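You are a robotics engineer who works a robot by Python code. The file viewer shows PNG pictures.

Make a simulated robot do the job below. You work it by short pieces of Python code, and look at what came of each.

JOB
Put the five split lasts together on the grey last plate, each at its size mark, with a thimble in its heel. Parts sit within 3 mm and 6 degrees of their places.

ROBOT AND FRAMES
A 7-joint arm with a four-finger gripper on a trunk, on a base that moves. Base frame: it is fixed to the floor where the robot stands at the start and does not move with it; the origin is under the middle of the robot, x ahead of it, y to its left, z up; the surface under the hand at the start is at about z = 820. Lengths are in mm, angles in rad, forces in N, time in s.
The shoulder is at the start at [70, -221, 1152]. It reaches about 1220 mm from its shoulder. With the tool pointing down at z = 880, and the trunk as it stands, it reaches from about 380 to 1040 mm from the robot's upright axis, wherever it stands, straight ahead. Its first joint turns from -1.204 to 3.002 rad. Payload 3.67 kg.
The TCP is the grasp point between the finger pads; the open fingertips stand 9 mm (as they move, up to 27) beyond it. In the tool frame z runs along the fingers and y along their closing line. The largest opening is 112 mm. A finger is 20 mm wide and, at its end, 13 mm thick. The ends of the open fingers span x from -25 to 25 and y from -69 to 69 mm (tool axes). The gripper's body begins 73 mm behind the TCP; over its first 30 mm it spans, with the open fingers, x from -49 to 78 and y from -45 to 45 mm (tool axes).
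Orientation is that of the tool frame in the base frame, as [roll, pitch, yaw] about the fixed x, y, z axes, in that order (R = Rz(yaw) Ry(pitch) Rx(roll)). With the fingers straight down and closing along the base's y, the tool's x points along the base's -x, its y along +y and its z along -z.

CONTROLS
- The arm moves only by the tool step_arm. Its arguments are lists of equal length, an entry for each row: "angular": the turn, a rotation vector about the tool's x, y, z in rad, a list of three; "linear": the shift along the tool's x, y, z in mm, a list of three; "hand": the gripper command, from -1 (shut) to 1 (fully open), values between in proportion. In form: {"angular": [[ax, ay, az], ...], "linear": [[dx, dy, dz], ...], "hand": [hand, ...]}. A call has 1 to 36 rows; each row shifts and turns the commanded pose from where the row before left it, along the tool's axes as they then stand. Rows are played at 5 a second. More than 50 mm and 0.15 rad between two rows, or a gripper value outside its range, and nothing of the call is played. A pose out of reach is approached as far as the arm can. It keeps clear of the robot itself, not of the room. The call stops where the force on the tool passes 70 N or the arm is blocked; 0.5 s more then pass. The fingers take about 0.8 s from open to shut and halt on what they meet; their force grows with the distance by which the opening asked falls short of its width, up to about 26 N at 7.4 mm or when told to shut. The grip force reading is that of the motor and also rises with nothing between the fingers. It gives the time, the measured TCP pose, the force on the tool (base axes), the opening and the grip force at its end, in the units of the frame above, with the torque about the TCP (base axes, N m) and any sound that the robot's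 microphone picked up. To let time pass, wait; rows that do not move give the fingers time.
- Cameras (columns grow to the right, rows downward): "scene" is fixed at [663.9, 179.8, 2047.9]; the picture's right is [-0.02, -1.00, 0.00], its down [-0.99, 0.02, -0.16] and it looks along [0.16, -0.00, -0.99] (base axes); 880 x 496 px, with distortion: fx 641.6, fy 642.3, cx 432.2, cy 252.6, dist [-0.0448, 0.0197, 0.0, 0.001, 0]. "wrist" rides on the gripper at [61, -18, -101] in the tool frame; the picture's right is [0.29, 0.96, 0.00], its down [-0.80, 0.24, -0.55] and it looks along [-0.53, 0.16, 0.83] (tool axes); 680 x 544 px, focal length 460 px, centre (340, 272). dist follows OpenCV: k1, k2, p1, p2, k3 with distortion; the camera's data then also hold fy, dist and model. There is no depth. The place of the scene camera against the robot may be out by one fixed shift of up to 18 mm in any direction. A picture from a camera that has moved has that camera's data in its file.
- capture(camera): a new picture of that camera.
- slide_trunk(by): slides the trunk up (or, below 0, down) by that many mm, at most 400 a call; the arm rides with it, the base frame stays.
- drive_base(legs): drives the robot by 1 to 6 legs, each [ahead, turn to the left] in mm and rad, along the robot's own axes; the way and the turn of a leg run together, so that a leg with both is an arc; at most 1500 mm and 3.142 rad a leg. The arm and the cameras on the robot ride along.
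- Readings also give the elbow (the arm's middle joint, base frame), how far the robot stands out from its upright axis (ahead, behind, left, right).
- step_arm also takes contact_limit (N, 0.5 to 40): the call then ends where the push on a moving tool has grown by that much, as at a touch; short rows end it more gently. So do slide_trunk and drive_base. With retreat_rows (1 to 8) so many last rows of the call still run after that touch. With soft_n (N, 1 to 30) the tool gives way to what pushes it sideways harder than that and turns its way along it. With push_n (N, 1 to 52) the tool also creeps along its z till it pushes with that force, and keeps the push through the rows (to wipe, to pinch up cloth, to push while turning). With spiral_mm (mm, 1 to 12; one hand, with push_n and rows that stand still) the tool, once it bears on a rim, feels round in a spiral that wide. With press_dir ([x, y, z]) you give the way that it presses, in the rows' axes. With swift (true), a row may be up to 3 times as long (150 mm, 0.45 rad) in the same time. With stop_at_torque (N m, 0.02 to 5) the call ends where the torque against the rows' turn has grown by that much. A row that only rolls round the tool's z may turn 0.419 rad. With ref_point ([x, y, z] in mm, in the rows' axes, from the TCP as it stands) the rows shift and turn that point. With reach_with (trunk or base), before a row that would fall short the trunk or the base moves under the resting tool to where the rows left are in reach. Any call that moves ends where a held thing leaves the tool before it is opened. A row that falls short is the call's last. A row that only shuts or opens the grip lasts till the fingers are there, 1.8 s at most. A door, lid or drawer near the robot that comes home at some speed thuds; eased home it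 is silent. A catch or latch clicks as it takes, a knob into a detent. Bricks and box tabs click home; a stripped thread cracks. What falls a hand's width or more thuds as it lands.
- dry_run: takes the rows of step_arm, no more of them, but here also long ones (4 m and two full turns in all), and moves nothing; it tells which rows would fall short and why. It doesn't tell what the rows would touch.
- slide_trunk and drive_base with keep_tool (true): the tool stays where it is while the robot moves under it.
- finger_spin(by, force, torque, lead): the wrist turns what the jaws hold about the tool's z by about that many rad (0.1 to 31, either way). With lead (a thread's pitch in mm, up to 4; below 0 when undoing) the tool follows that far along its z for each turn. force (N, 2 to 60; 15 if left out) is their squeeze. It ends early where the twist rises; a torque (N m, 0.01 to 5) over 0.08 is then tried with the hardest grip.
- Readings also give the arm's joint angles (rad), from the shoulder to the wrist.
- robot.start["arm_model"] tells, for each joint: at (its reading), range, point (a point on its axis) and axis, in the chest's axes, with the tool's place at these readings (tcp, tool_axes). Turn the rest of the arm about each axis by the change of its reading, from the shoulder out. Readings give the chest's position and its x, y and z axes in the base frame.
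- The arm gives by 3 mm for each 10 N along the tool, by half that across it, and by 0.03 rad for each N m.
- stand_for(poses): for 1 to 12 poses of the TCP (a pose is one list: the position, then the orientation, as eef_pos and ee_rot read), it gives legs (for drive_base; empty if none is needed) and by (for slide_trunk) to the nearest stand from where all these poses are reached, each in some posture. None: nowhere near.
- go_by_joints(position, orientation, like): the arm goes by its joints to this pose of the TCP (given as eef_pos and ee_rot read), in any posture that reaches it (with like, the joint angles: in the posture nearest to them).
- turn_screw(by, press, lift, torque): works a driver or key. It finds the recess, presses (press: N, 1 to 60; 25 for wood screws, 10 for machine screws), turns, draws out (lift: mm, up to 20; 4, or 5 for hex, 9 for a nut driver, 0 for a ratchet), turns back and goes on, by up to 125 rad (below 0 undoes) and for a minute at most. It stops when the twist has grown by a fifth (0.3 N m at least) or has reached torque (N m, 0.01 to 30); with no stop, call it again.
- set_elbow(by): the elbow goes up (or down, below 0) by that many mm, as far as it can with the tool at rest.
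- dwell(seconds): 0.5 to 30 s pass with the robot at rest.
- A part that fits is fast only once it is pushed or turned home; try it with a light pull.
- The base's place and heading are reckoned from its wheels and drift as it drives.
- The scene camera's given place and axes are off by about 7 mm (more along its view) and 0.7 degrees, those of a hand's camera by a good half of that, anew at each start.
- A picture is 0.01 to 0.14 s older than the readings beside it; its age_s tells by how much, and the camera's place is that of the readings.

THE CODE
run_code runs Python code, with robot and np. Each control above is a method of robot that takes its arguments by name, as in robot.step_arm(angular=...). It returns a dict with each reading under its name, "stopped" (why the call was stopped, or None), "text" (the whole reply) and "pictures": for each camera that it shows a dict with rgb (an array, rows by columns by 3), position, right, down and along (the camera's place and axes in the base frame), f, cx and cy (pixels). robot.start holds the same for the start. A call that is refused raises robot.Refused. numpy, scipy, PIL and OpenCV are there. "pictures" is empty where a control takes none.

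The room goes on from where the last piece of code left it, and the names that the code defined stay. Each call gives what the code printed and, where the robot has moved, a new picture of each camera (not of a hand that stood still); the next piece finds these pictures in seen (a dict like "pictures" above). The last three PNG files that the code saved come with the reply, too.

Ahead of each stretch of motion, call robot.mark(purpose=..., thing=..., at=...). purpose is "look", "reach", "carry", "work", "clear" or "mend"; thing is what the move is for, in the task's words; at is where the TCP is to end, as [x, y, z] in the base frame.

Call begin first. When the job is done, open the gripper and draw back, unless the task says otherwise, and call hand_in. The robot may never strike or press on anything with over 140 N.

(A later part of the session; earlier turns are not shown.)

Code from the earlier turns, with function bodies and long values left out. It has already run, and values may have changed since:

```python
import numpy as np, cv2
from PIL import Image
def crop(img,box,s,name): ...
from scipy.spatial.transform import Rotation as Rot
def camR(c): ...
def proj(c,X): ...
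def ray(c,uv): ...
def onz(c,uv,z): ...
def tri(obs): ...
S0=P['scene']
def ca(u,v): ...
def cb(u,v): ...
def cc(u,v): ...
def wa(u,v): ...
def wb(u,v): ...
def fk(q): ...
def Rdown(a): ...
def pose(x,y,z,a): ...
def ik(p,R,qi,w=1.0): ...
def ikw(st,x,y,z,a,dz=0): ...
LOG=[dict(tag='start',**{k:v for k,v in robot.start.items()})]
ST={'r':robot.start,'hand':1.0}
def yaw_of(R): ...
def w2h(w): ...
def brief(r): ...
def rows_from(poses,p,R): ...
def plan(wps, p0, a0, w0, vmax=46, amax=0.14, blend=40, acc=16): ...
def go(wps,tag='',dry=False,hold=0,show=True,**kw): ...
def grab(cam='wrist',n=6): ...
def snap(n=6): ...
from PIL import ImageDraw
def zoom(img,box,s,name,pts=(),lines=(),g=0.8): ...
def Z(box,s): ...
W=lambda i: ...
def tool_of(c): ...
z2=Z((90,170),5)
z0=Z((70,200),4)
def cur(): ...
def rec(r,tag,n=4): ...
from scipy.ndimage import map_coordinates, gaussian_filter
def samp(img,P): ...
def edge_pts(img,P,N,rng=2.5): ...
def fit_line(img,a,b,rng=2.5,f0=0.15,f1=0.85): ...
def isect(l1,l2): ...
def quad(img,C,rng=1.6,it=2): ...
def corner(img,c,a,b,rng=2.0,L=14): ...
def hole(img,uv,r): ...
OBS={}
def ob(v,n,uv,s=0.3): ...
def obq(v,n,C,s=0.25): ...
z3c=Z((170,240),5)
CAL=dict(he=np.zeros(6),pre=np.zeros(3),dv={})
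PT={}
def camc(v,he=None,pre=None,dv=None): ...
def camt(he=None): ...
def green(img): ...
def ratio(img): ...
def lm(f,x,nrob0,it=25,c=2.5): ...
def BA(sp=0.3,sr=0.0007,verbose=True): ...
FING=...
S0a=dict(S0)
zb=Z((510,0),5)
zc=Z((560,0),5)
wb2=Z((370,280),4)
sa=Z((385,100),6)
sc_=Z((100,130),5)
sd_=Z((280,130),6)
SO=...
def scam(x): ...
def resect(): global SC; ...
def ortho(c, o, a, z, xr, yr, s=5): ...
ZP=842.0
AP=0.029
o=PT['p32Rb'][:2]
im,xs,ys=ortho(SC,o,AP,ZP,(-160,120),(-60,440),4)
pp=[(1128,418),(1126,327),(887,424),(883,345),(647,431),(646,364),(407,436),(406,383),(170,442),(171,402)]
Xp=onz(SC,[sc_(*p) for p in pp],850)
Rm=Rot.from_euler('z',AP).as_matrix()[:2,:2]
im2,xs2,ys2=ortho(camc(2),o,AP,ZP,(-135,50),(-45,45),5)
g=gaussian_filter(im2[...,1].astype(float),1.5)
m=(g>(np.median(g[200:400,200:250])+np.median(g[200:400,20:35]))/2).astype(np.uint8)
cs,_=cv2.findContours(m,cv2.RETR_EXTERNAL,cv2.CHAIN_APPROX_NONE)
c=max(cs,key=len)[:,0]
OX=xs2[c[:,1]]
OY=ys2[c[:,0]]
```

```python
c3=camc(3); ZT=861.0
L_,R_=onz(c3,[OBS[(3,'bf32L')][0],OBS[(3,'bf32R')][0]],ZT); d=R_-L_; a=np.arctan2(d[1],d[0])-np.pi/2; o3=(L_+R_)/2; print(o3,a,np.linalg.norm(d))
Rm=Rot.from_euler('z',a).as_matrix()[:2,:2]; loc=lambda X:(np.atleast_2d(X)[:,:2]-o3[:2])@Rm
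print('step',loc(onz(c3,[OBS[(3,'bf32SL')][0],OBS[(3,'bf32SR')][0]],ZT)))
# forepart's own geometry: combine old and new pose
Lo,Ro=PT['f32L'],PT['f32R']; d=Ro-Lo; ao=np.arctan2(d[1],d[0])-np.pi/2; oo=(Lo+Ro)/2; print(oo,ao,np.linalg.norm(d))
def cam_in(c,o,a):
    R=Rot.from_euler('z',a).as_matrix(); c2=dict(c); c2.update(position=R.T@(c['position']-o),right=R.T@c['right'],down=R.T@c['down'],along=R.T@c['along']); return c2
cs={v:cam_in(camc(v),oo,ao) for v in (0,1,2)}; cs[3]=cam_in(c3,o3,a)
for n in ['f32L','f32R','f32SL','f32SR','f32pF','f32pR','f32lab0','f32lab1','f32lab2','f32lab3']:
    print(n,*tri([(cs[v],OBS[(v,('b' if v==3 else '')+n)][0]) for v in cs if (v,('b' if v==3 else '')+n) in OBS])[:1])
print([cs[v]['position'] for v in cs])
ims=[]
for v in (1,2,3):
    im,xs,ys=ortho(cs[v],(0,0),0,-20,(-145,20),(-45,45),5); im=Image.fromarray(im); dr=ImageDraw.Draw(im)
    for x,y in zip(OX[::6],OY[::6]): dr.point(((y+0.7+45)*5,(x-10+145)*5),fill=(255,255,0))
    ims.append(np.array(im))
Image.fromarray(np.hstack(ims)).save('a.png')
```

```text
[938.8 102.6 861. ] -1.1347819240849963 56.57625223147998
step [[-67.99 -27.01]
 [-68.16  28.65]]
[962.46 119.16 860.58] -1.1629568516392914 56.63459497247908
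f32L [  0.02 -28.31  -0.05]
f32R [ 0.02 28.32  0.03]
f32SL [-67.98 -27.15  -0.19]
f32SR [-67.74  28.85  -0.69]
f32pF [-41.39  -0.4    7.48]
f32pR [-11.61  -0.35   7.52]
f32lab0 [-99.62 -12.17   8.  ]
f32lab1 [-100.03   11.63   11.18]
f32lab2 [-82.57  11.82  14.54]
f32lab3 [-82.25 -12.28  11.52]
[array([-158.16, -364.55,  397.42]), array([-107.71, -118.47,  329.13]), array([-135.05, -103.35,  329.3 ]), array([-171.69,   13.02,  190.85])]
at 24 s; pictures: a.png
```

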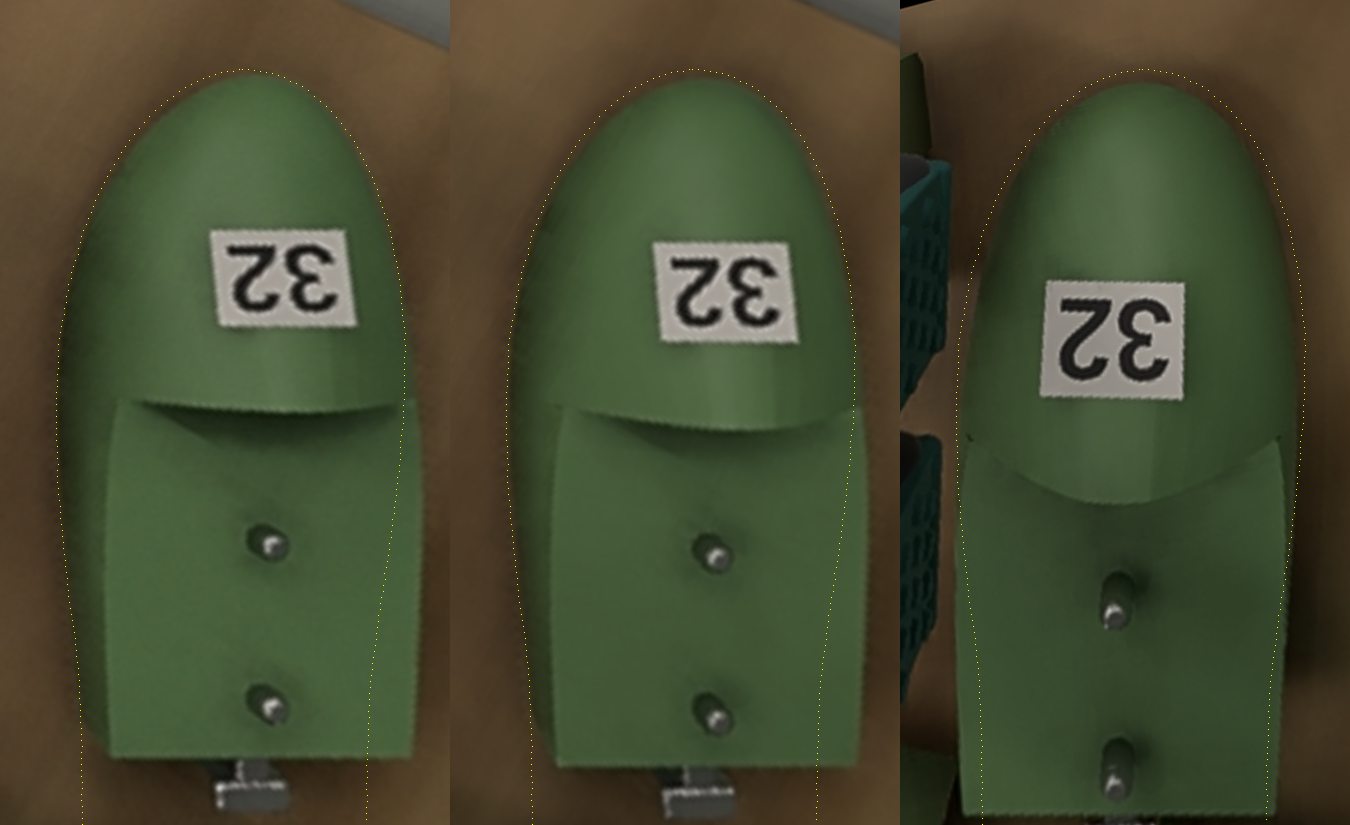

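```python
a_=zoom(W(1)['rgb'],(285,0,425,90),5,None); b_=zoom(W(2)['rgb'],(230,0,370,90),5,None); c_=zoom(W(0)['rgb'],(255,220,395,330),5,None); d_=zoom(W(1)['rgb'],(120,90,260,200),5,None)
im=Image.new('RGB',(1400,1000)); im.paste(a_,(0,0)); im.paste(b_,(700,0)); im.paste(c_,(0,450)); im.paste(d_,(700,450)); im.save('a.png')
```

```text
at 24 s; pictures: a.png
```

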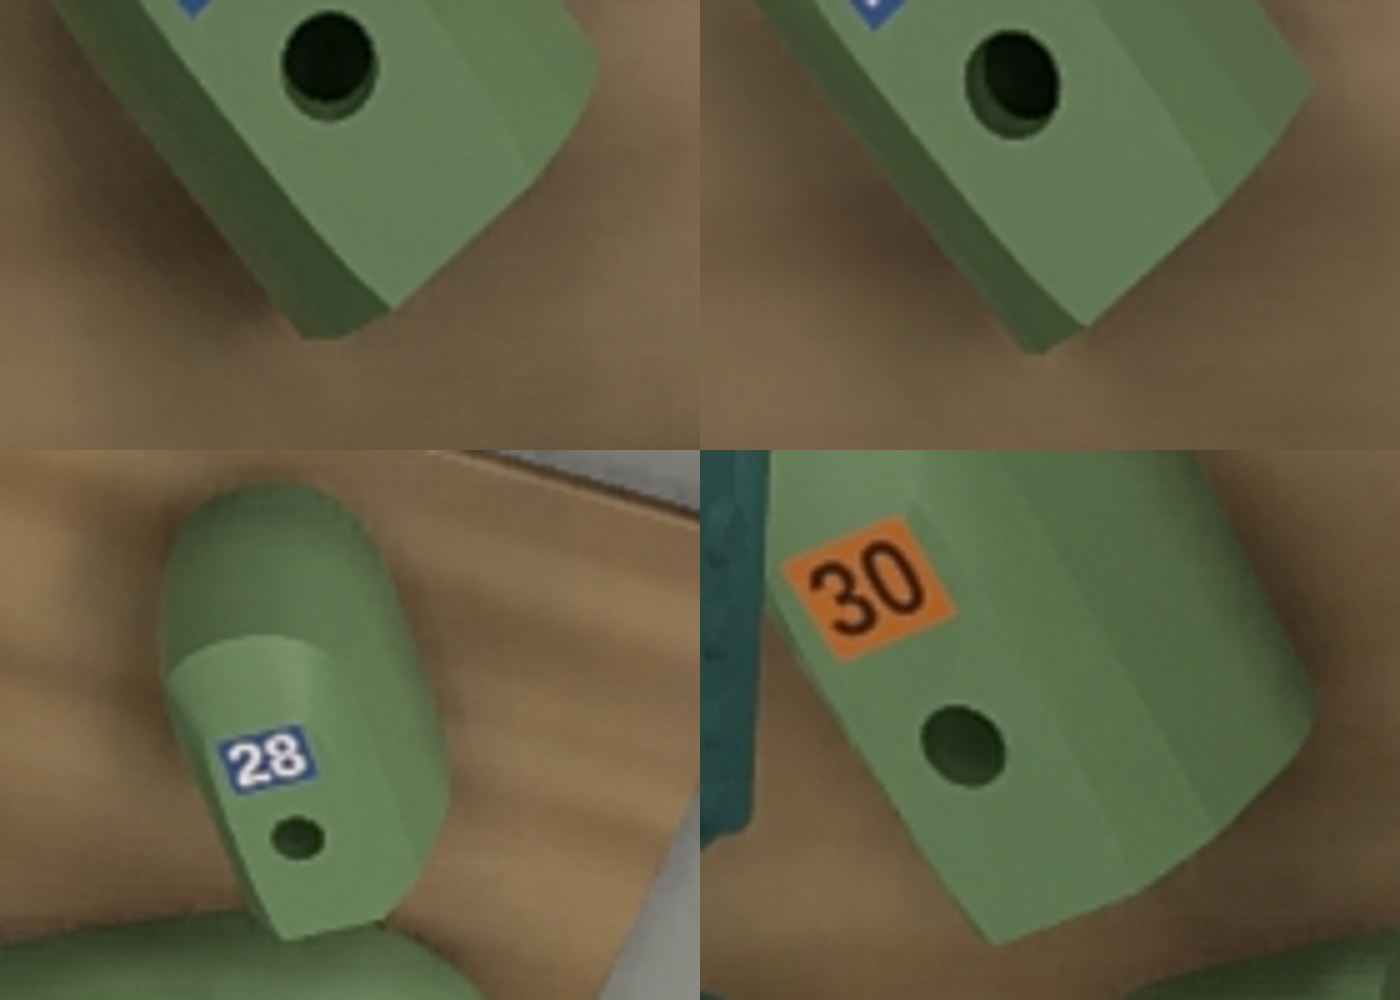

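```python
q1=Z((285,0),5); q2=Z((230-140,0),5); q0=Z((255,220-90),5); q1b=Z((120-140,90-90),5)
ob(1,'h28hole',q1(330,66),.3); ob(2,'h28hole',q2(1013,85),.3)
ob(1,'h28tr',q1(393,309),.4); ob(2,'h28tr',q2(1088,326),.4); ob(0,'h28tr',q0(284,941),.5)
ob(1,'h28tl',q1(533,182),.5); ob(2,'h28tl',q2(1221,203),.5); ob(0,'h28tl',q0(386,917),.7)
ob(1,'h30tr',q1b(998,945),.4); ob(0,'h30tr',z0(405,535),.5); ob(2,'h30tr',z2(178,80),.4); ob(1,'h30tl',q1b(1137,891),.5); ob(0,'h30tl',z0(492,541),.6); ob(2,'h30tl',z2(316,35),.6)
BA(verbose=False)
for h,hw in (('h28',25.2),('h30',26.8)):
    A,B=PT[h+'tl'],PT[h+'tr']; m=(A+B)/2; u=(A-B)/np.linalg.norm(A-B); print(h,A,B,PT[h+'hole'],np.linalg.norm(A-B),np.linalg.norm(m-PT[h+'hole']),'dir',np.arctan2(*(m-PT[h+'hole'])[1::-1]),np.arctan2(u[1],u[0])-np.pi/2)
    f_=(m-PT[h+'hole']); f_/=np.linalg.norm(f_)
    print(loc([m+u*hw,m-u*hw,m+u*hw-f_*40,m-u*hw-f_*40]))
```

```text
he [-4.01 -1.47  0.02] [-2.5  -4.58 -0.65] sd [1.02 0.69 3.  ] [2.73 1.53 1.67] pre [ 3.66 -5.72] -7.929008442629017 fing [[55.52, 2.64], [43.91, 11.85]] [-0.19 -0.14] rms 0.5617599840068727
h28 [850.49 193.86 894.61] [861.23 176.29 895.49] [835.35 172.43 895.43] 20.61015564109563 24.101001744063375 dir 0.5524549270753701 0.5486657035872611
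[[-134.81  -43.18]
 [ -84.77  -37.52]
 [-130.16  -82.9 ]
 [ -80.13  -77.24]]
h30 [915.    63.27 899.38] [919.53  41.82 898.59] [892.2   47.38 899.  ] 21.94359062669556 25.594405671260308 dir 0.20324592637960204 0.20802422527256126
[[ 10.18 -34.61]
 [ 62.36 -46.71]
 [  0.95 -73.53]
 [ 53.13 -85.63]]
at 24 s; pictures: none, as the robot has not moved
```

```python
def along(o,a,s,l=0): return (o[0]+s*np.cos(a)-l*np.sin(a), o[1]+s*np.sin(a)+l*np.cos(a))
g=along(o3,a,-48); print(g,a)
robot.mark(purpose='reach',thing='forepart of last 32',at=[g[0],g[1],853])
r=go([(*g,922,a,81),(*g,853,a,81)],'f32 at',blend=20,vmax=30)
zoom(W(4)['rgb'],(100,0,600,480),2,'a.png')
```

```text
(np.float64(918.5307943410601), np.float64(146.10491051682317)) -1.1347819240849963
t 25.5 pos [920.1, 144.7, 851.0] a -1.1326 zaxis [0.0023, 0.0011] F [0.0, -0.4, -0.6] M [0.02, 0.0, 0.01] w 81.6 gf 0.1 stop None
view 4
   camTCP [918.5  145.59 850.38] a -1.1315 tilt mrad [2.91 3.12] cmd [918.53 146.1  853.    -1.13  81.  ]
at 26 s; pictures: scene, wrist, a.png
```

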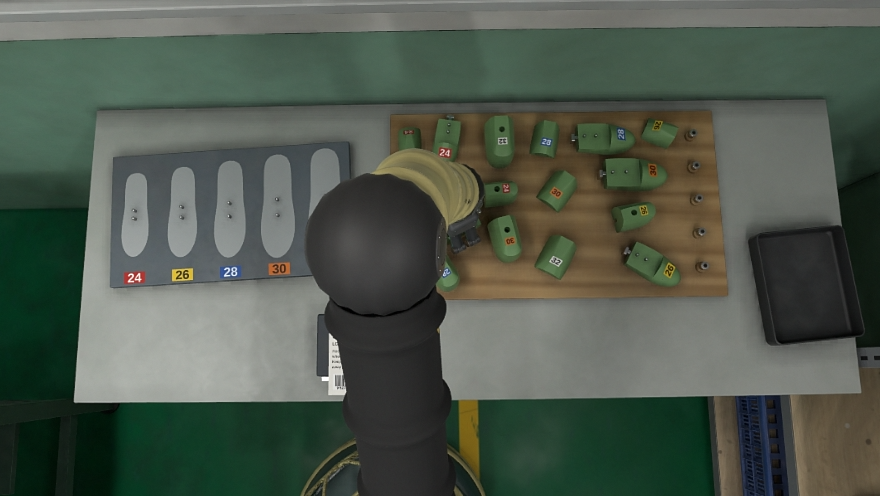

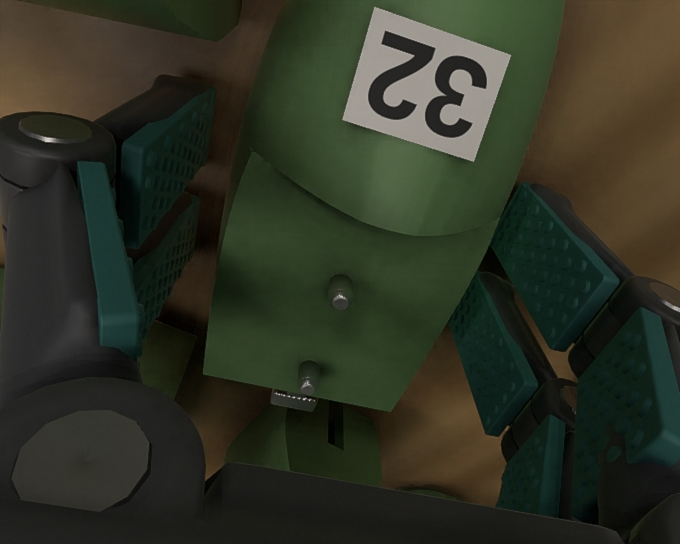

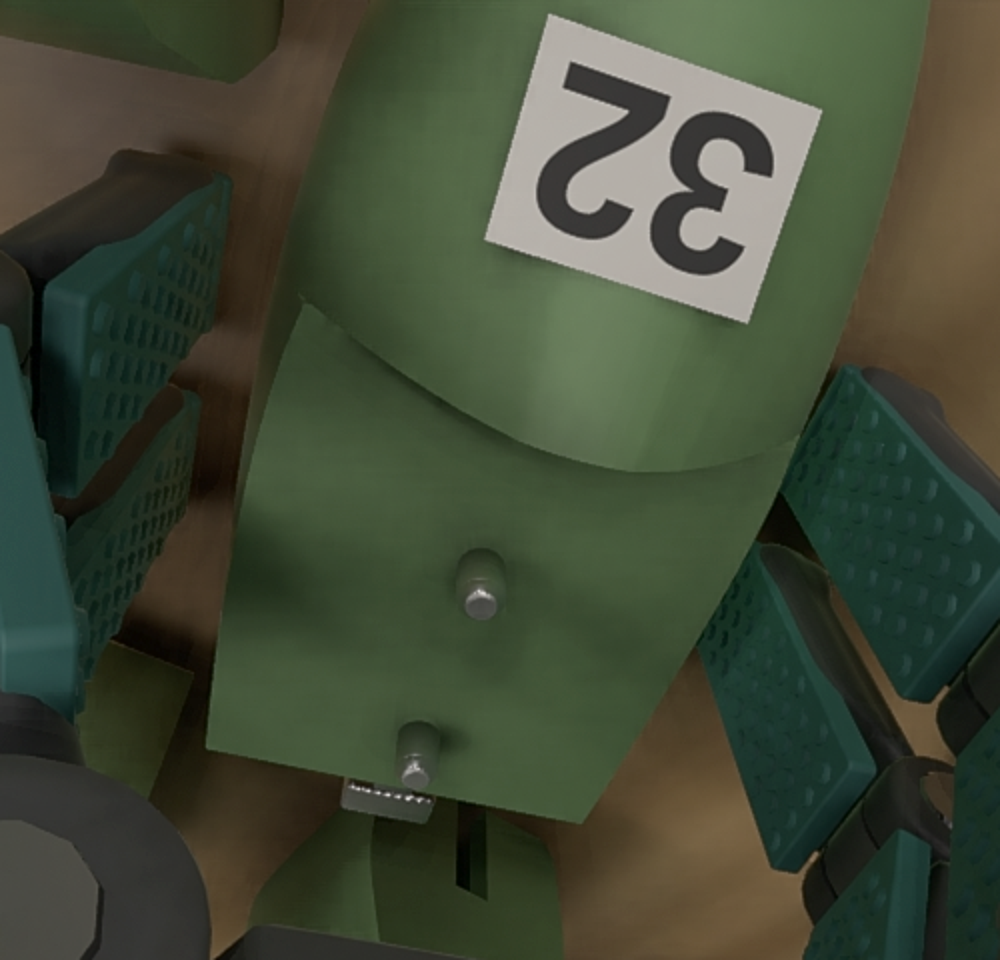

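```python
z4=Z((100,0),2); I=W(4)['rgb']
obq(4,'bf32lab',[z4(549,15),z4(822,110),z4(749,324),z4(485,239)])
ob(4,'bf32L',corner(I,z4(206,748),z4(582,825),z4(235,530),2,25)); ob(4,'bf32R',corner(I,z4(582,825),z4(206,748),z4(700,630),2,25))
ob(4,'bf32pF',z4(481,603),.5); ob(4,'bf32pR',z4(415,775),.5); ob(4,'bf32SL',z4(303,299),.8); ob(4,'bf32SR',z4(797,437),.8)
ob(4,'h24s1',z4(456,886),.7); ob(4,'h24s2',z4(488,900),.7); ob(3,'h24s1',z3c(459,594),.5); ob(3,'h24s2',z3c(508,618),.5)
BA()
for n in PT:
    if n[0]=='b' or n.startswith('h24s'): print(n,PT[n])
```

```text
4 bf32lab [1.1 0.3 0.9 0.7]
he [-5.11 -0.94  0.07] [-1.08 -1.29  0.6 ] sd [0.95 0.58 3.  ] [2.14 1.31 1.57] pre [ 3.46 -5.59] -8.003551418168401 fing [[54.76, 1.5], [43.32, 10.63]] [-0.54 -0.21] rms 0.5737388316769514
0 dv [0.02 0.11 0.22] [ 0.46 -0.32  0.45] rms px 0.56 [('f24lab1', 2.3)]
1 dv [-0.02 -0.11 -0.58] [-0.28  0.49 -0.31] rms px 0.34 [('f32SL', 1.5)]
2 dv [-0.19  0.12  0.29] [ 0.12 -0.3  -0.11] rms px 0.38 [('f32SL', 1.5)]
3 dv [-0.34  0.3  -0.25] [ 0.03  0.19 -0.03] rms px 0.31 []
4 dv [ 0.53 -0.42  0.32] [ 0.11  0.09 -0.01] rms px 0.15 []
finger res [-0.11 -0.38 -0.06  0.75  0.21  0.65  0.12 -1.29 -0.16 -0.19 -0.21  0.18  0.12  0.55  0.35 -0.18 -0.24 -0.96 -0.36  0.63  0.12  0.92  0.03 -0.64 -0.6  -0.66
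  0.12  0.3  -0.39  0.02  0.26  0.23]
boardFL [1150.93  259.26  827.25]
bf32L [913.07  89.79 859.17]
bf32R [964.77 113.52 858.85]
bf32SL [885.45 151.52 858.  ]
bf32SR [936.21 175.89 858.81]
bf32lab0 [885.72 187.01 865.62]
bf32lab1 [907.77 197.34 866.81]
bf32lab2 [914.76 181.66 873.13]
bf32lab3 [892.71 171.31 871.87]
bf32pF [921.7  138.63 865.78]
bf32pR [934.56 110.95 865.58]
h24s1 [968.17  80.47 850.13]
h24s2 [974.93  81.29 850.29]
at 26 s; pictures: none, as the robot has not moved
```

```python
def grip(w,tag,n=1):
    r=robot.step_arm(angular=[[0,0,0]]*n,linear=[[0,0,0]]*n,hand=[w2h(w)]*n); ST['w']=w; return rec(r,tag)
r=grip(52,'f32 closed')
```

```text
t 26.3 pos [919.4, 145.0, 851.6] a -1.1326 zaxis [0.0014, 0.0007] F [-2.1, 0.2, 2.6] M [-0.07, 0.1, 0.0] w 65.9 gf 26.2 stop None
view 5
   camTCP [918.87 145.39 851.72] a -1.1307 tilt mrad [1.28 2.83] cmd [918.53 146.1  853.    -1.13  81.  ]
at 26 s; pictures: scene, wrist
```

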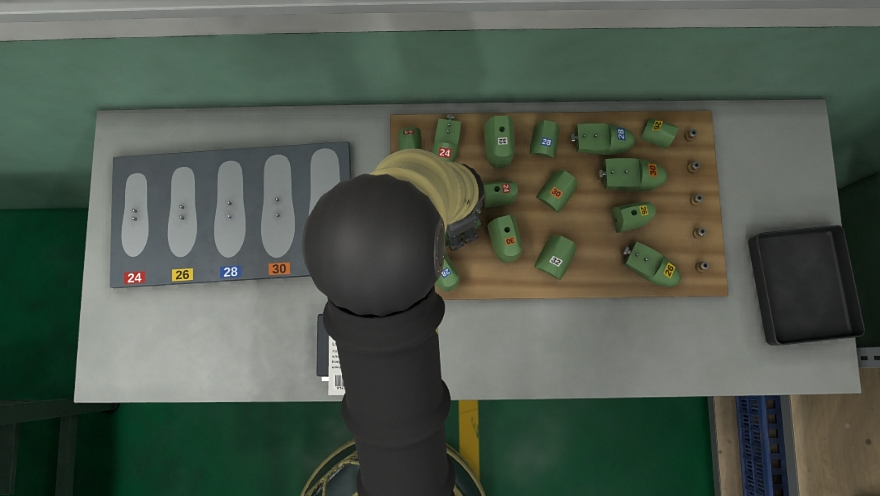

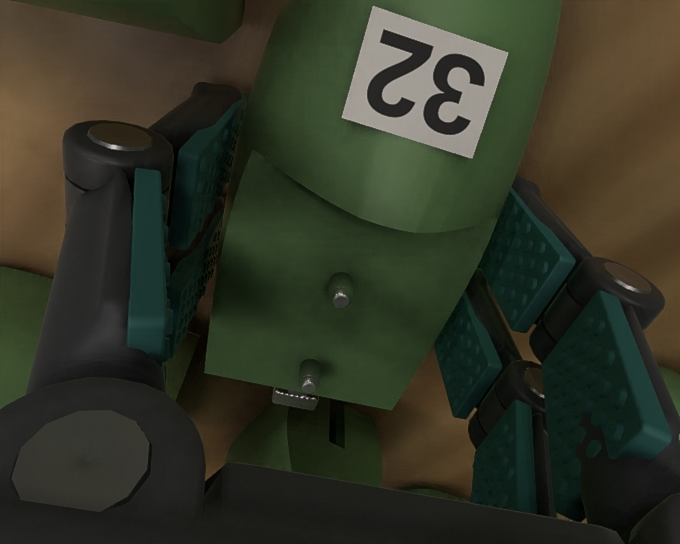

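```python
robot.mark(purpose='carry',thing='forepart of last 32',at=[945,386,865])
r=go([(918.7,145.8,935,-1.13,52),(935,272,950,-0.5,52)],'f32 way',blend=30)
zoom(W(6)['rgb'],(480,0,680,260),4,'a.png')
```

```text
t 28.6 pos [934.9, 271.3, 949.7] a -0.5056 zaxis [0.0003, 0.0005] F [-0.4, 0.2, -3.1] M [0.01, -0.03, 0.01] w 65.9 gf 26.1 stop None
view 6
   camTCP [933.7  271.53 949.26] a -0.5032 tilt mrad [-0.66  0.17] cmd [935.  272.  950.   -0.5  52. ]
at 29 s; pictures: scene, wrist, a.png
```

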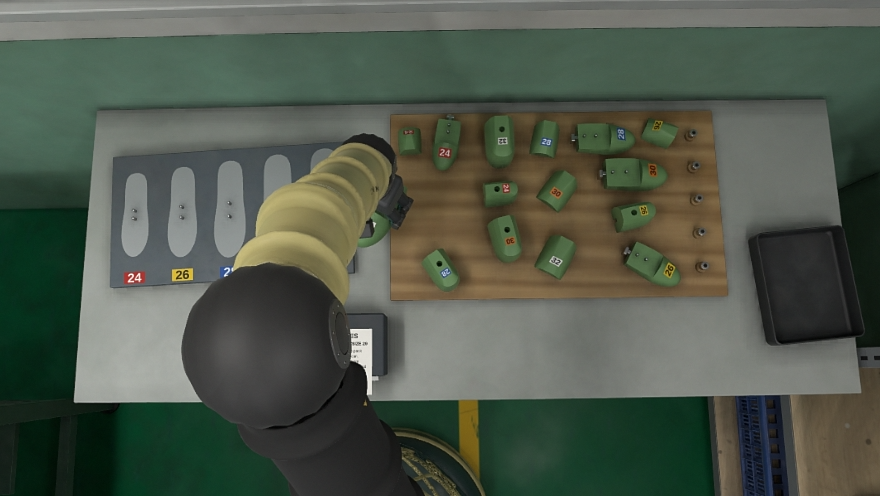

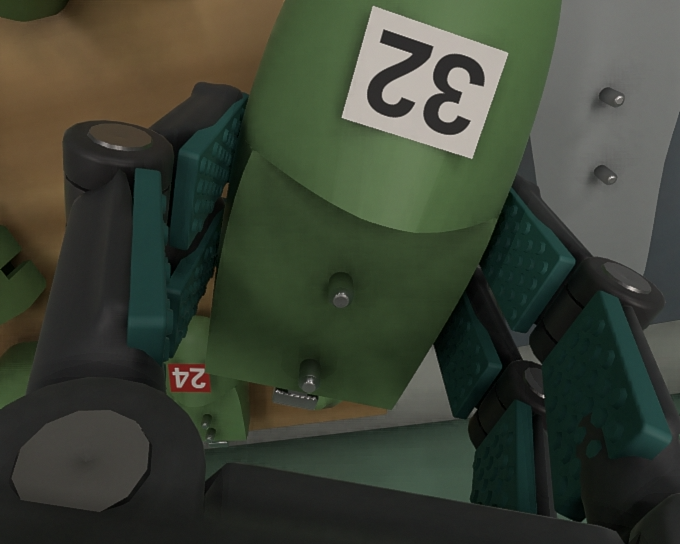

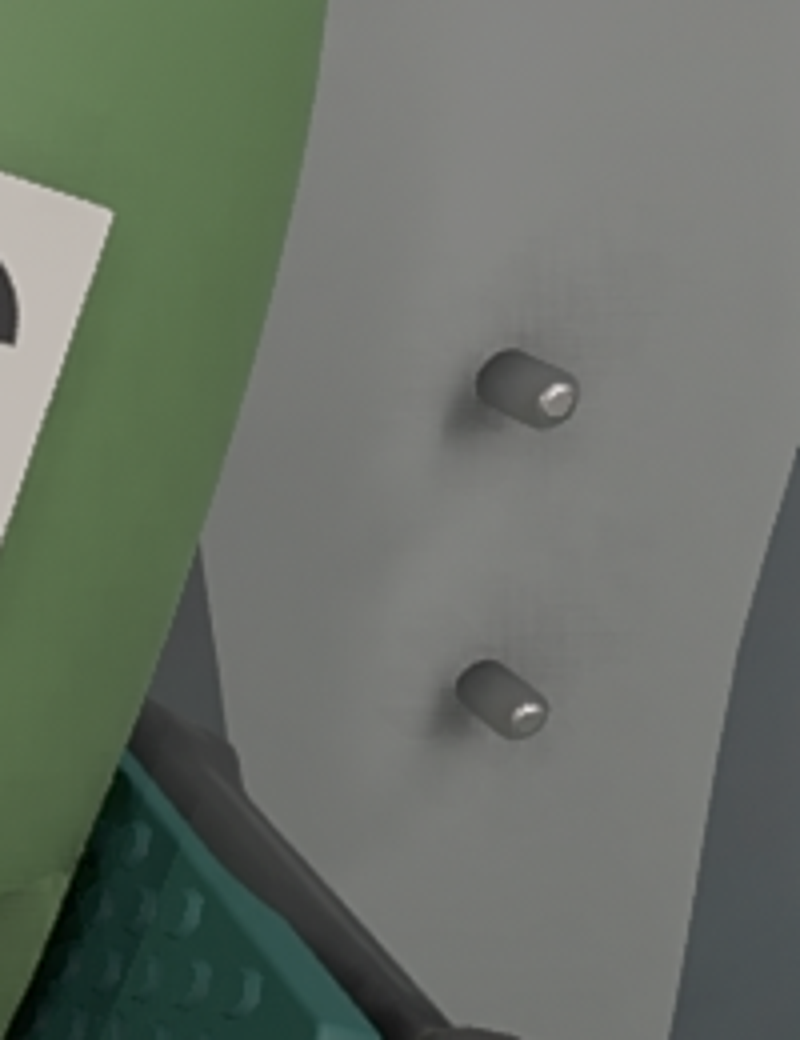

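```python
z6=Z((480,0),4); I=W(6)['rgb']
ob(6,'p32F',z6(559,401),.35);ob(6,'p32R',z6(529,716),.35);ob(6,'p32Fb',z6(508,382),.5);ob(6,'p32Rb',z6(485,689),.5)
zoom(I,(150,350,330,460),6,'a.png')
BA()
for n in ['p32F','p32R','p32Fb','p32Rb','lab32c']: print(n,PT[n])
def frame_of(names,pre):
    L_,R_=PT[pre+'L'],PT[pre+'R']; d=R_-L_; return (L_+R_)/2,np.arctan2(d[1],d[0])-np.pi/2
ob_,ab_=frame_of(None,'bf32'); Rz=Rot.from_euler('z',ab_).as_matrix()
F32={n:Rz.T@(PT['bf32'+n]-ob_) for n in ['L','R','SL','SR','pF','pR','lab0','lab1','lab2','lab3']}
for n in F32: print(n,F32[n])
RF=Rdown(0)   # part axes -> tool axes when aligned
def inhand(model,obs,x0=(-48,0,-8,0,0,0),prior=(50,50,50,.05,.05,.2)):
    ct=camt(); ns=list(obs)
    def T(x): return RF.T@Rot.from_rotvec(x[3:]).as_matrix()
    f=lambda x:np.r_[(x-np.array(x0))/prior,((proj(ct,[T(x)@model[n]+x[:3] for n in ns])-np.array([obs[n] for n in ns]))/0.4).ravel()]
    x,r,H=lm(f,np.array(x0,float),6); print('in hand',x[:3],'rot mrad',x[3:]*1000,'rms px %.2f'%(0.4*np.sqrt(np.mean(r[6:]**2))),'sd',np.sqrt(np.diag(np.linalg.inv(H)))*[1,1,1,1e3,1e3,1e3]); return x
def f32obs(I):
    q=quad(I,[(373,7),(508,52),(472,158),(342,118)],3,3); o={'lab%d'%i:q[i] for i in range(4)}
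    o['L']=corner(I,(205.5,372),(392,409),(218,265),2.5,25); o['R']=corner(I,(392,409),(205.5,372),(440,325),2.5,25); return o
for v in (4,5,6): xh=inhand(F32,f32obs(W(v)['rgb']))
```

```text
he [-6.01 -0.4   0.02] [ 1.06 -0.55  0.65] sd [0.81 0.46 3.  ] [1.7  1.26 1.48] pre [ 3.31 -5.65] -7.388318643003603 fing [[53.93, 0.0], [42.67, 9.02]] [-0.9  -0.28] rms 0.5860291103117576
0 dv [0.02 0.06 0.26] [ 0.44 -0.37  0.4 ] rms px 0.57 [('f24lab1', 2.4)]
1 dv [-0.02 -0.07 -0.65] [-0.33  0.52 -0.32] rms px 0.36 [('f32SL', 1.6)]
2 dv [-0.34  0.08  0.21] [-0.06 -0.06  0.21] rms px 0.40 [('f32SL', 1.5)]
3 dv [-0.28  0.28 -0.29] [ 0.05  0.18 -0.07] rms px 0.31 []
4 dv [ 0.35 -0.44  0.33] [0.1  0.06 0.  ] rms px 0.14 []
6 dv [0.26 0.07 0.15] [ 0.15 -0.18 -0.16] rms px 0.27 []
finger res [-0.06 -0.5  -0.01  0.61  0.25  0.49  0.15 -1.45 -0.19 -0.12 -0.23  0.31  0.1   0.7   0.32  0.02 -0.15 -1.13 -0.29  0.43  0.17  0.71  0.06 -0.85 -0.61 -0.55
  0.09  0.49 -0.41  0.24  0.22  0.51]
p32F [946.65 385.14 851.46]
p32R [981.98 385.55 852.01]
p32Fb [947.08 384.81 841.52]
p32Rb [983.47 386.19 840.63]
lab32c [859.74 363.39 839.41]
L [ -0.   -28.42   0.23]
R [ 0.   28.42 -0.23]
SL [-67.55 -27.8   -0.89]
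SR [-68.54  28.44  -0.23]
pF [-40.76  -0.24   6.81]
pR [-10.25  -0.08   6.57]
lab0 [-99.66 -12.77   6.69]
lab1 [-99.86  11.56   7.82]
lab2 [-82.7   11.39  14.13]
lab3 [-82.49 -12.94  12.93]
in hand [-48.55  -0.05  -8.34] rot mrad [-3.77 -0.99 -8.59] rms px 0.06 sd [0.05 0.08 0.1  3.05 1.84 0.92]
in hand [-48.51   0.14  -7.84] rot mrad [-1.69 -6.27 -4.68] rms px 0.03 sd [0.05 0.08 0.11 3.08 1.87 0.92]
in hand [-48.51   0.13  -7.76] rot mrad [-2.73 -5.31 -4.57] rms px 0.03 sd [0.05 0.08 0.11 3.08 1.87 0.92]
at 29 s; pictures: a.png
```

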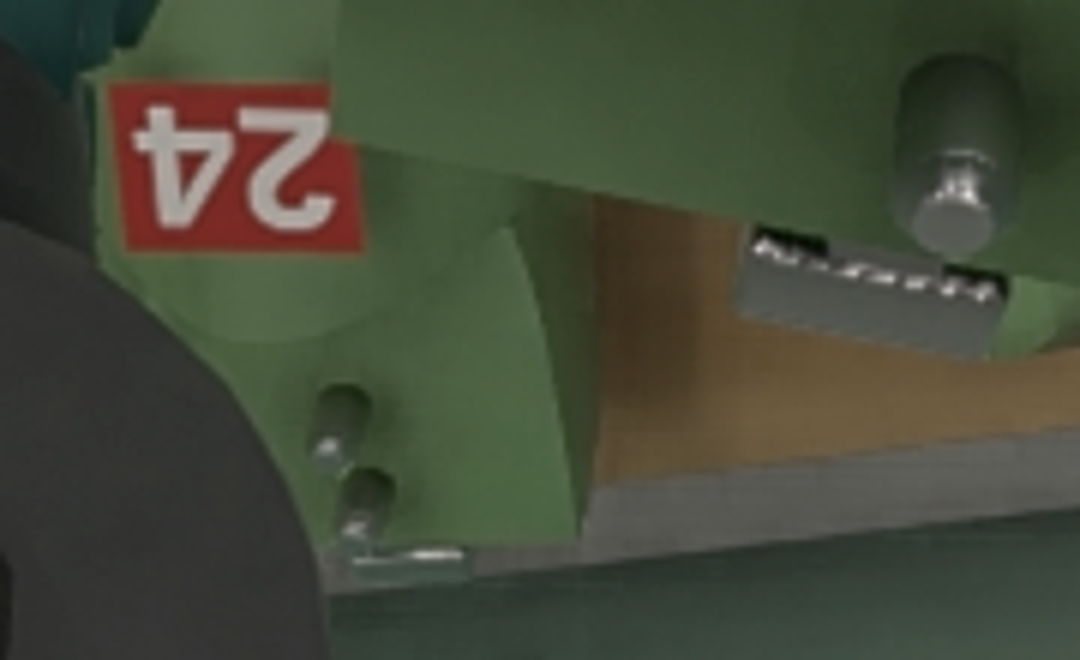

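```python
def BA(sp=0.4,sr=0.0007,verbose=True):
    names=sorted({n for v,n in OBS if sum(1 for v2,n2 in OBS if n2==n)>1}); views=sorted({v for v,n in OBS if n in names})
    X0=np.array([tri([(camc(v),OBS[(v,n2)][0]) for v,n2 in OBS if n2==n])[0] for n in names])
    fv=sorted({f[0] for f in FING}); byv={v:[n for n in names if (v,n) in OBS] for v in views}
    idx={v:[names.index(n) for n in byv[v]] for v in views}; uv={v:np.array([OBS[(v,n)][0] for n in byv[v]]) for v in views}; sg={v:np.array([OBS[(v,n)][1] for n in byv[v]])[:,None] for v in views}
    nv=len(views); nf=len(fv); hw=np.array([LOG[v]['grip_width']/2 for v in fv])
    def un(x): return x[:6],x[6:9],x[11:11+6*nv].reshape(-1,6),x[11+6*nv:11+6*nv+2*nf].reshape(-1,2),x[11+6*nv+2*nf:].reshape(-1,3)
    def f(x):
        he,pre,dv,ff,X=un(x); r=[he[:3]/[3,3,.1],he[3:]/0.006,(dv[:,:3]/sp).ravel(),(dv[:,3:]/sr).ravel(),pre/[20,20,.05],x[9:11]/0.4,(ff[:,0]-hw)/0.5]
        for i,v in enumerate(views): r.append(((proj(camc(v,he,pre,dv[i]),X[idx[v]])-uv[v])/sg[v]).ravel())
        ct=camt(he)
        r.append((proj(ct,[[x_+np.sign(x_)*(x[9] if abs(x_)>10 else x[10]),s*ff[fv.index(v),0],ff[fv.index(v),1]] for v,x_,s,u in FING])-np.array([u for *_,u in FING])).ravel()/1.0)
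        return np.concatenate(r)
    x0=np.r_[CAL['he'],CAL['pre'],0,0,np.zeros(6*nv),np.c_[hw,np.full(nf,8)].ravel(),X0.ravel()]
    x,r,H=lm(f,x0,11+6*nv+nf); he,pre,dv,ff,X=un(x)
    CAL.update(he=he,pre=pre,dv=dict(zip(views,dv))); PT.update(dict(zip(names,X)))
    sd=np.sqrt(np.diag(np.linalg.inv(H)))
    print('he',he[:3],he[3:]*1000,'sd',sd[:3],sd[3:6]*1000,'pre',pre[:2],pre[2]*1000,'fing',ff.round(2).tolist(),x[9:11],'rms',np.sqrt(np.mean(r**2)))
    for i,v in enumerate(views):
        e=proj(camc(v),X[idx[v]])-uv[v]; en=np.linalg.norm(e,axis=1)
        if verbose: print(v,'dv',dv[i,:3],dv[i,3:]*1000,'rms px %.2f'%np.sqrt((en**2).mean()),[(byv[v][k],float(round(en[k],1))) for k in np.where(en>1)[0]])
z6a=Z((150,350),6); ob(6,'f24lab0',z6a(107,82),.4); ob(6,'f24lab2',z6a(366,254),.4); ob(6,'f24lab3',z6a(127,252),.4); OBS.pop((0,'f24lab1')); OBS.pop((1,'f32SL'));
BA()
for n in ['p32F','p32R','p32Fb','p32Rb','lab32c']: print(n,PT[n])
ob_,ab_=frame_of(None,'bf32'); Rz=Rot.from_euler('z',ab_).as_matrix()
F32={n:Rz.T@(PT['bf32'+n]-ob_) for n in ['L','R','SL','SR','pF','pR','lab0','lab1','lab2','lab3']}
xh=inhand(F32,f32obs(W(6)['rgb'])); print(F32)
pr=(PT['p32R']+PT['p32Rb'])/2; pf=(PT['p32F']+PT['p32Fb'])/2; mid=(pr+pf)/2
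a=AP-xh[5]; g=along(mid,AP,28+xh[0],-xh[1]); print(g,a)
r=go([(g[0]-3,g[1]-20,925,a-0.05,52),(*g,886,a,52)],'f32 hover',blend=30)
```

```text
he [-4.32 -1.41  0.  ] [-1.91 -1.53 -0.6 ] sd [0.38 0.3  0.1 ] [1.62 1.4  1.22] pre [ 3.22 -5.61] -8.037060703351097 fing [[55.57, 2.86], [43.96, 12.13]] [-0.2  -0.14] rms 0.5227115258451905
0 dv [-0.01  0.13  0.22] [ 0.34 -0.14  0.32] rms px 0.41 [('f24lab3', 1.0)]
1 dv [ 0.01 -0.13 -0.76] [-0.22  0.46 -0.23] rms px 0.25 []
2 dv [-0.43  0.14  0.26] [ 0.1  -0.07 -0.16] rms px 0.32 []
3 dv [-0.67 -0.13 -0.5 ] [-0.05  0.25 -0.37] rms px 0.38 [('f24lab0', 1.1), ('f24lab3', 1.0)]
4 dv [ 0.39 -0.57  0.43] [0.08 0.05 0.03] rms px 0.14 []
6 dv [0.71 0.56 0.35] [-0.01 -0.35  0.55] rms px 0.33 []
p32F [945.4  386.1  851.92]
p32R [980.72 386.54 852.62]
p32Fb [945.85 385.79 842.  ]
p32Rb [982.25 387.21 841.24]
lab32c [858.28 364.1  840.08]
in hand [-46.49  -0.54  -8.3 ] rot mrad [-2.73 -5.3  -4.87] rms px 0.03 sd [0.05 0.08 0.11 3.08 1.87 0.92]
{'L': array([ -0.  , -28.31,   0.19]), 'R': array([-0.  , 28.31, -0.19]), 'SL': array([-67.16, -27.83,  -1.26]), 'SR': array([-68.28,  28.27,  -0.31]), 'pF': array([-40.55,  -0.31,   6.66]), 'pR': array([-10.2 ,  -0.12,   6.52]), 'lab0': array([-99.25, -12.89,   6.37]), 'lab1': array([-99.5 ,  11.38,   7.6 ]), 'lab2': array([-82.38,  11.21,  13.92]), 'lab3': array([-82.12, -13.06,  12.6 ])}
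(np.float64(945.0556135447489), np.float64(386.4151121250728)) 0.03386674273331205
t 30.4 pos [946.4, 387.7, 886.3] a 0.0356 zaxis [0.0029, 0.0037] F [0.5, 0.4, -1.8] M [-0.02, -0.03, -0.02] w 65.9 gf 25.9 stop None
view 7
   camTCP [946.02 387.42 885.9 ] a 0.0385 tilt mrad [0.69 2.86] cmd [945.06 386.42 886.     0.03  52.  ]
at 30 s; pictures: scene, wrist
```

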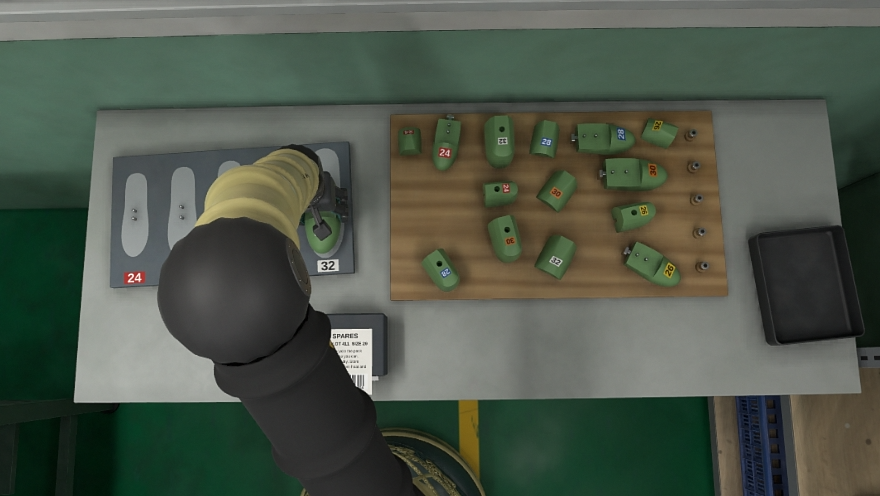

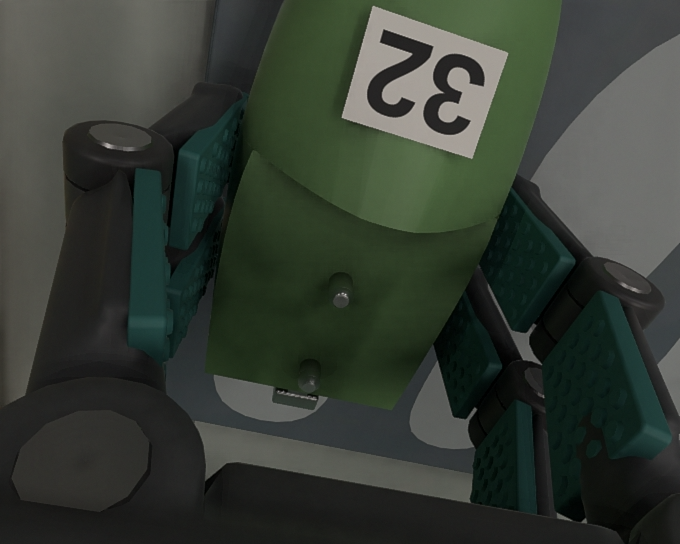

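```python
from scipy.interpolate import CubicSpline
from scipy.ndimage import gaussian_filter1d
im,xs,ys=ortho(SC,o,AP,842,(-160,120),(-60,440),4); g=gaussian_filter(im[...,1].astype(float),1.5)
j0,j1=np.searchsorted(ys,[-43,43]); G=g[:,j0:j1]; hi=np.median(G[(xs>-100)&(xs<40)][:,140:200]); lo=np.median(np.r_[G[(xs>-100)&(xs<40)][:,:15].ravel(),G[(xs>-100)&(xs<40)][:,-15:].ravel()])
m=(G>(hi+lo)/2).astype(np.uint8); m[xs<-122]=0; m[xs>104]=0
c=max(cv2.findContours(m,cv2.RETR_EXTERNAL,cv2.CHAIN_APPROX_NONE)[0],key=len)[:,0]; C=np.c_[xs[c[:,1]]+12.3,ys[j0+c[:,0]]]; C=gaussian_filter1d(C,8,axis=0,mode='wrap')
s=np.r_[0,np.cumsum(np.linalg.norm(np.diff(np.r_[C,C[:1]],axis=0),axis=1))]; M=160; ss=np.arange(M)*s[-1]/M
T0=np.c_[np.interp(ss,s,np.r_[C[:,0],C[0,0]]),np.interp(ss,s,np.r_[C[:,1],C[0,1]])]
tg=np.roll(T0,-1,0)-np.roll(T0,1,0); TN=np.c_[tg[:,1],-tg[:,0]]; TN/=np.linalg.norm(TN,axis=1)[:,None]
if (TN*T0).sum()<0: TN=-TN
NC=40; BS=CubicSpline(np.arange(NC+1)*M/NC,np.r_[np.eye(NC),np.eye(NC)[:1]],bc_type='periodic')(np.arange(M))
SZ=[32,30,28,26,24]
PL=dict(x=np.array([o[0]-12.3,o[1]-0.4,841.3,AP,93.45,12.65/218.25,0,0]),off=np.zeros(NC))   # centre of 32, z, yaw, pitch, scale step, slopes
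def plate_w(x,k,XY,h=0):
    XY=np.atleast_2d(XY); X=XY[:,0]; Y=XY[:,1]+k*x[4]
    return np.c_[x[0]+X*np.cos(x[3])-Y*np.sin(x[3]),x[1]+X*np.sin(x[3])+Y*np.cos(x[3]),x[2]+h+x[6]*X+x[7]*Y]
def outl(x,off,k): return plate_w(x,k,(T0+TN*(BS@off)[:,None])*(1-k*x[5]))
def plate_edges(c,rng=4,ks=range(5),x=None):
    x=PL['x'] if x is None else x; I=c['rgb']; H_,W_=I.shape[:2]; out=[]
    for k in ks:
        Xw=outl(x,PL['off'],k); dep=(Xw-c['position'])@c['along']; U=proj(c,Xw); Un=proj(c,outl(x,PL['off']+0.5,k))-U
        t=np.roll(U,-1,0)-np.roll(U,1,0); N=np.c_[t[:,1],-t[:,0]]; N/=np.linalg.norm(N,axis=1)[:,None]; N*=np.sign((N*Un).sum(1))[:,None]
        ok=np.where((dep>30)&(U[:,0]>8)&(U[:,0]<W_-8)&(U[:,1]>8)&(U[:,1]<H_-8))[0]
        if len(ok)==0: continue
        Q,g=edge_pts(I,U[ok],N[ok],rng); ci=samp(I,Q-N[ok]*2.5); co=samp(I,Q+N[ok]*2.5)
        good=(np.abs(ci[:,1]-ci[:,0])<0.09*ci[:,1])&(np.abs(ci[:,2]-ci[:,0])<0.1*ci[:,1])&(co[:,2]>co[:,0]*1.03)&(co[:,1]<co[:,2]*1.08)&(co[:,1]<co[:,0]*1.25)&(co[:,1]/ci[:,1]>0.5)&(co[:,1]/ci[:,1]<0.8)
        for i in np.where(good)[0]: out.append((k,ok[i],*Q[i],*N[ok[i]]))
    return np.array(out).reshape(-1,6)
def eres(c,E,x,off):
    Xw=np.array([outl(x,off,k) for k in range(5)])[E[:,0].astype(int),E[:,1].astype(int)]
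    return ((proj(c,Xw)-E[:,2:4])*E[:,4:6]).sum(1)
PINX=np.array([11.8,-24.2,1.25,-3.8,10.5,0.0])  # rear x, front x (size 32), steps, height, y
def pin_w(x,px,k,which,tip=True): return plate_w(x,k,[px[which]-k*px[2+which],px[5]],px[4] if tip else 0)[0]
PINOBS=[(v,0,1 if n[3]=='F' else 0,not n.endswith('b'),OBS[(v,n)][0],OBS[(v,n)][1]) for (v,n) in OBS if n.startswith('p32')]
def fit_plate(views,rng=3,sp=0.5,sr=0.0008):
    global PINX
    Es={v:plate_edges(camc(v),rng) for v in views}; Esc=plate_edges(SC,1.5); nv=len(views)
    def scm(d):
        R=Rot.from_rotvec(d[3:]).as_matrix()@camR(SC); c=dict(SC); c.update(position=SC['position']+d[:3],right=R[:,0],down=R[:,1],along=R[:,2]); return c
    def un(z): return z[:8],z[8:8+NC],z[8+NC:14+NC],z[14+NC:20+NC],z[20+NC:].reshape(-1,6)
    def f(z):
        x,off,px,ds,dv=un(z); r=[off/1.5,(px-[11.8,-24.2,1.25,-3.8,10.5,0])/[3,3,.2,.2,2,1],x[6:8]/0.002,ds/[5,5,5,.002,.002,.002],(dv/[sp,sp,sp,sr,sr,sr]).ravel()]
        cs={v:camc(v,dv=dv[i]) for i,v in enumerate(views)}
        for v in views: r.append(eres(cs[v],Es[v],x,off)/0.6)
        r.append(eres(scm(ds),Esc,x,off)/0.5)
        for v,k,wh,tip,uv,s in PINOBS:
            if v in cs: r.append((proj(cs[v],pin_w(x,px,k,wh,tip))[0]-uv)/s)
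        return np.concatenate(r)
    n0=NC+14+6*nv
    z,r,H=lm(f,np.r_[PL['x'],PL['off'],PINX,np.zeros(6+6*nv)],n0); x,off,px,ds,dv=un(z); PL.update(x=x,off=off); PINX=px
    Tn=T0+TN*(BS@off)[:,None]; print('plate',x[:3],'yaw %.4f pitch %.2f step %.3f'%(x[3],x[4],x[5]*np.ptp(Tn[:,0])),x[6:]*1000,'ends',Tn[:,0].min().round(2),Tn[:,0].max().round(2),'pins',px)
    for i,v in enumerate(views):
        CAL['dv'][v]=dv[i]; e=eres(camc(v),Es[v],x,off); print(v,len(e),'dv',dv[i,:3],dv[i,3:]*1000,'med px %.2f'%(np.median(np.abs(e)) if len(e) else 0))
    return Es
Es=fit_plate([0,1,2,6,7],5); Es=fit_plate([0,1,2,6,7],2.5)
zoom(W(7)['rgb'],(0,0,680,544),2,'a.png',pts=Es[7][:,2:4],lines=[proj(camc(7),outl(PL['x'],PL['off'],k)) for k in (0,1)],g=0.6)
```

```text
plate [970.68 386.32 839.95] yaw 0.0237 pitch 93.33 step 12.660 [-2.07  1.88] ends -109.25 108.67 pins [ 11.43 -24.66   1.25  -3.8   10.02   0.99]
0 281 dv [-0.18  0.1  -0.03] [ 0.02 -0.6   1.18] med px 0.07
1 60 dv [-0.16 -0.47 -0.65] [-0.76  0.49 -0.25] med px 0.10
2 136 dv [-0.43  0.02 -0.15] [-0.24  0.3   0.09] med px 0.09
6 30 dv [0.4  0.2  0.34] [ 0.25 -0.06 -0.11] med px 0.11
7 82 dv [0.35 0.13 0.5 ] [ 0.19 -0.38 -0.03] med px 0.16
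plate [970.52 386.32 839.9 ] yaw 0.0232 pitch 93.34 step 12.652 [-1.89  1.99] ends -109.13 108.7 pins [ 11.65 -24.45   1.25  -3.8   10.02   1.  ]
0 286 dv [-0.16  0.09 -0.06] [ 0.05 -0.52  1.22] med px 0.07
1 62 dv [-0.14 -0.49 -0.64] [-0.77  0.47 -0.27] med px 0.10
2 142 dv [-0.42  0.01 -0.12] [-0.24  0.31  0.02] med px 0.09
6 33 dv [0.42 0.16 0.37] [ 0.25 -0.06 -0.12] med px 0.10
7 81 dv [0.29 0.21 0.45] [ 0.11 -0.39  0.06] med px 0.12
at 30 s; pictures: a.png
```

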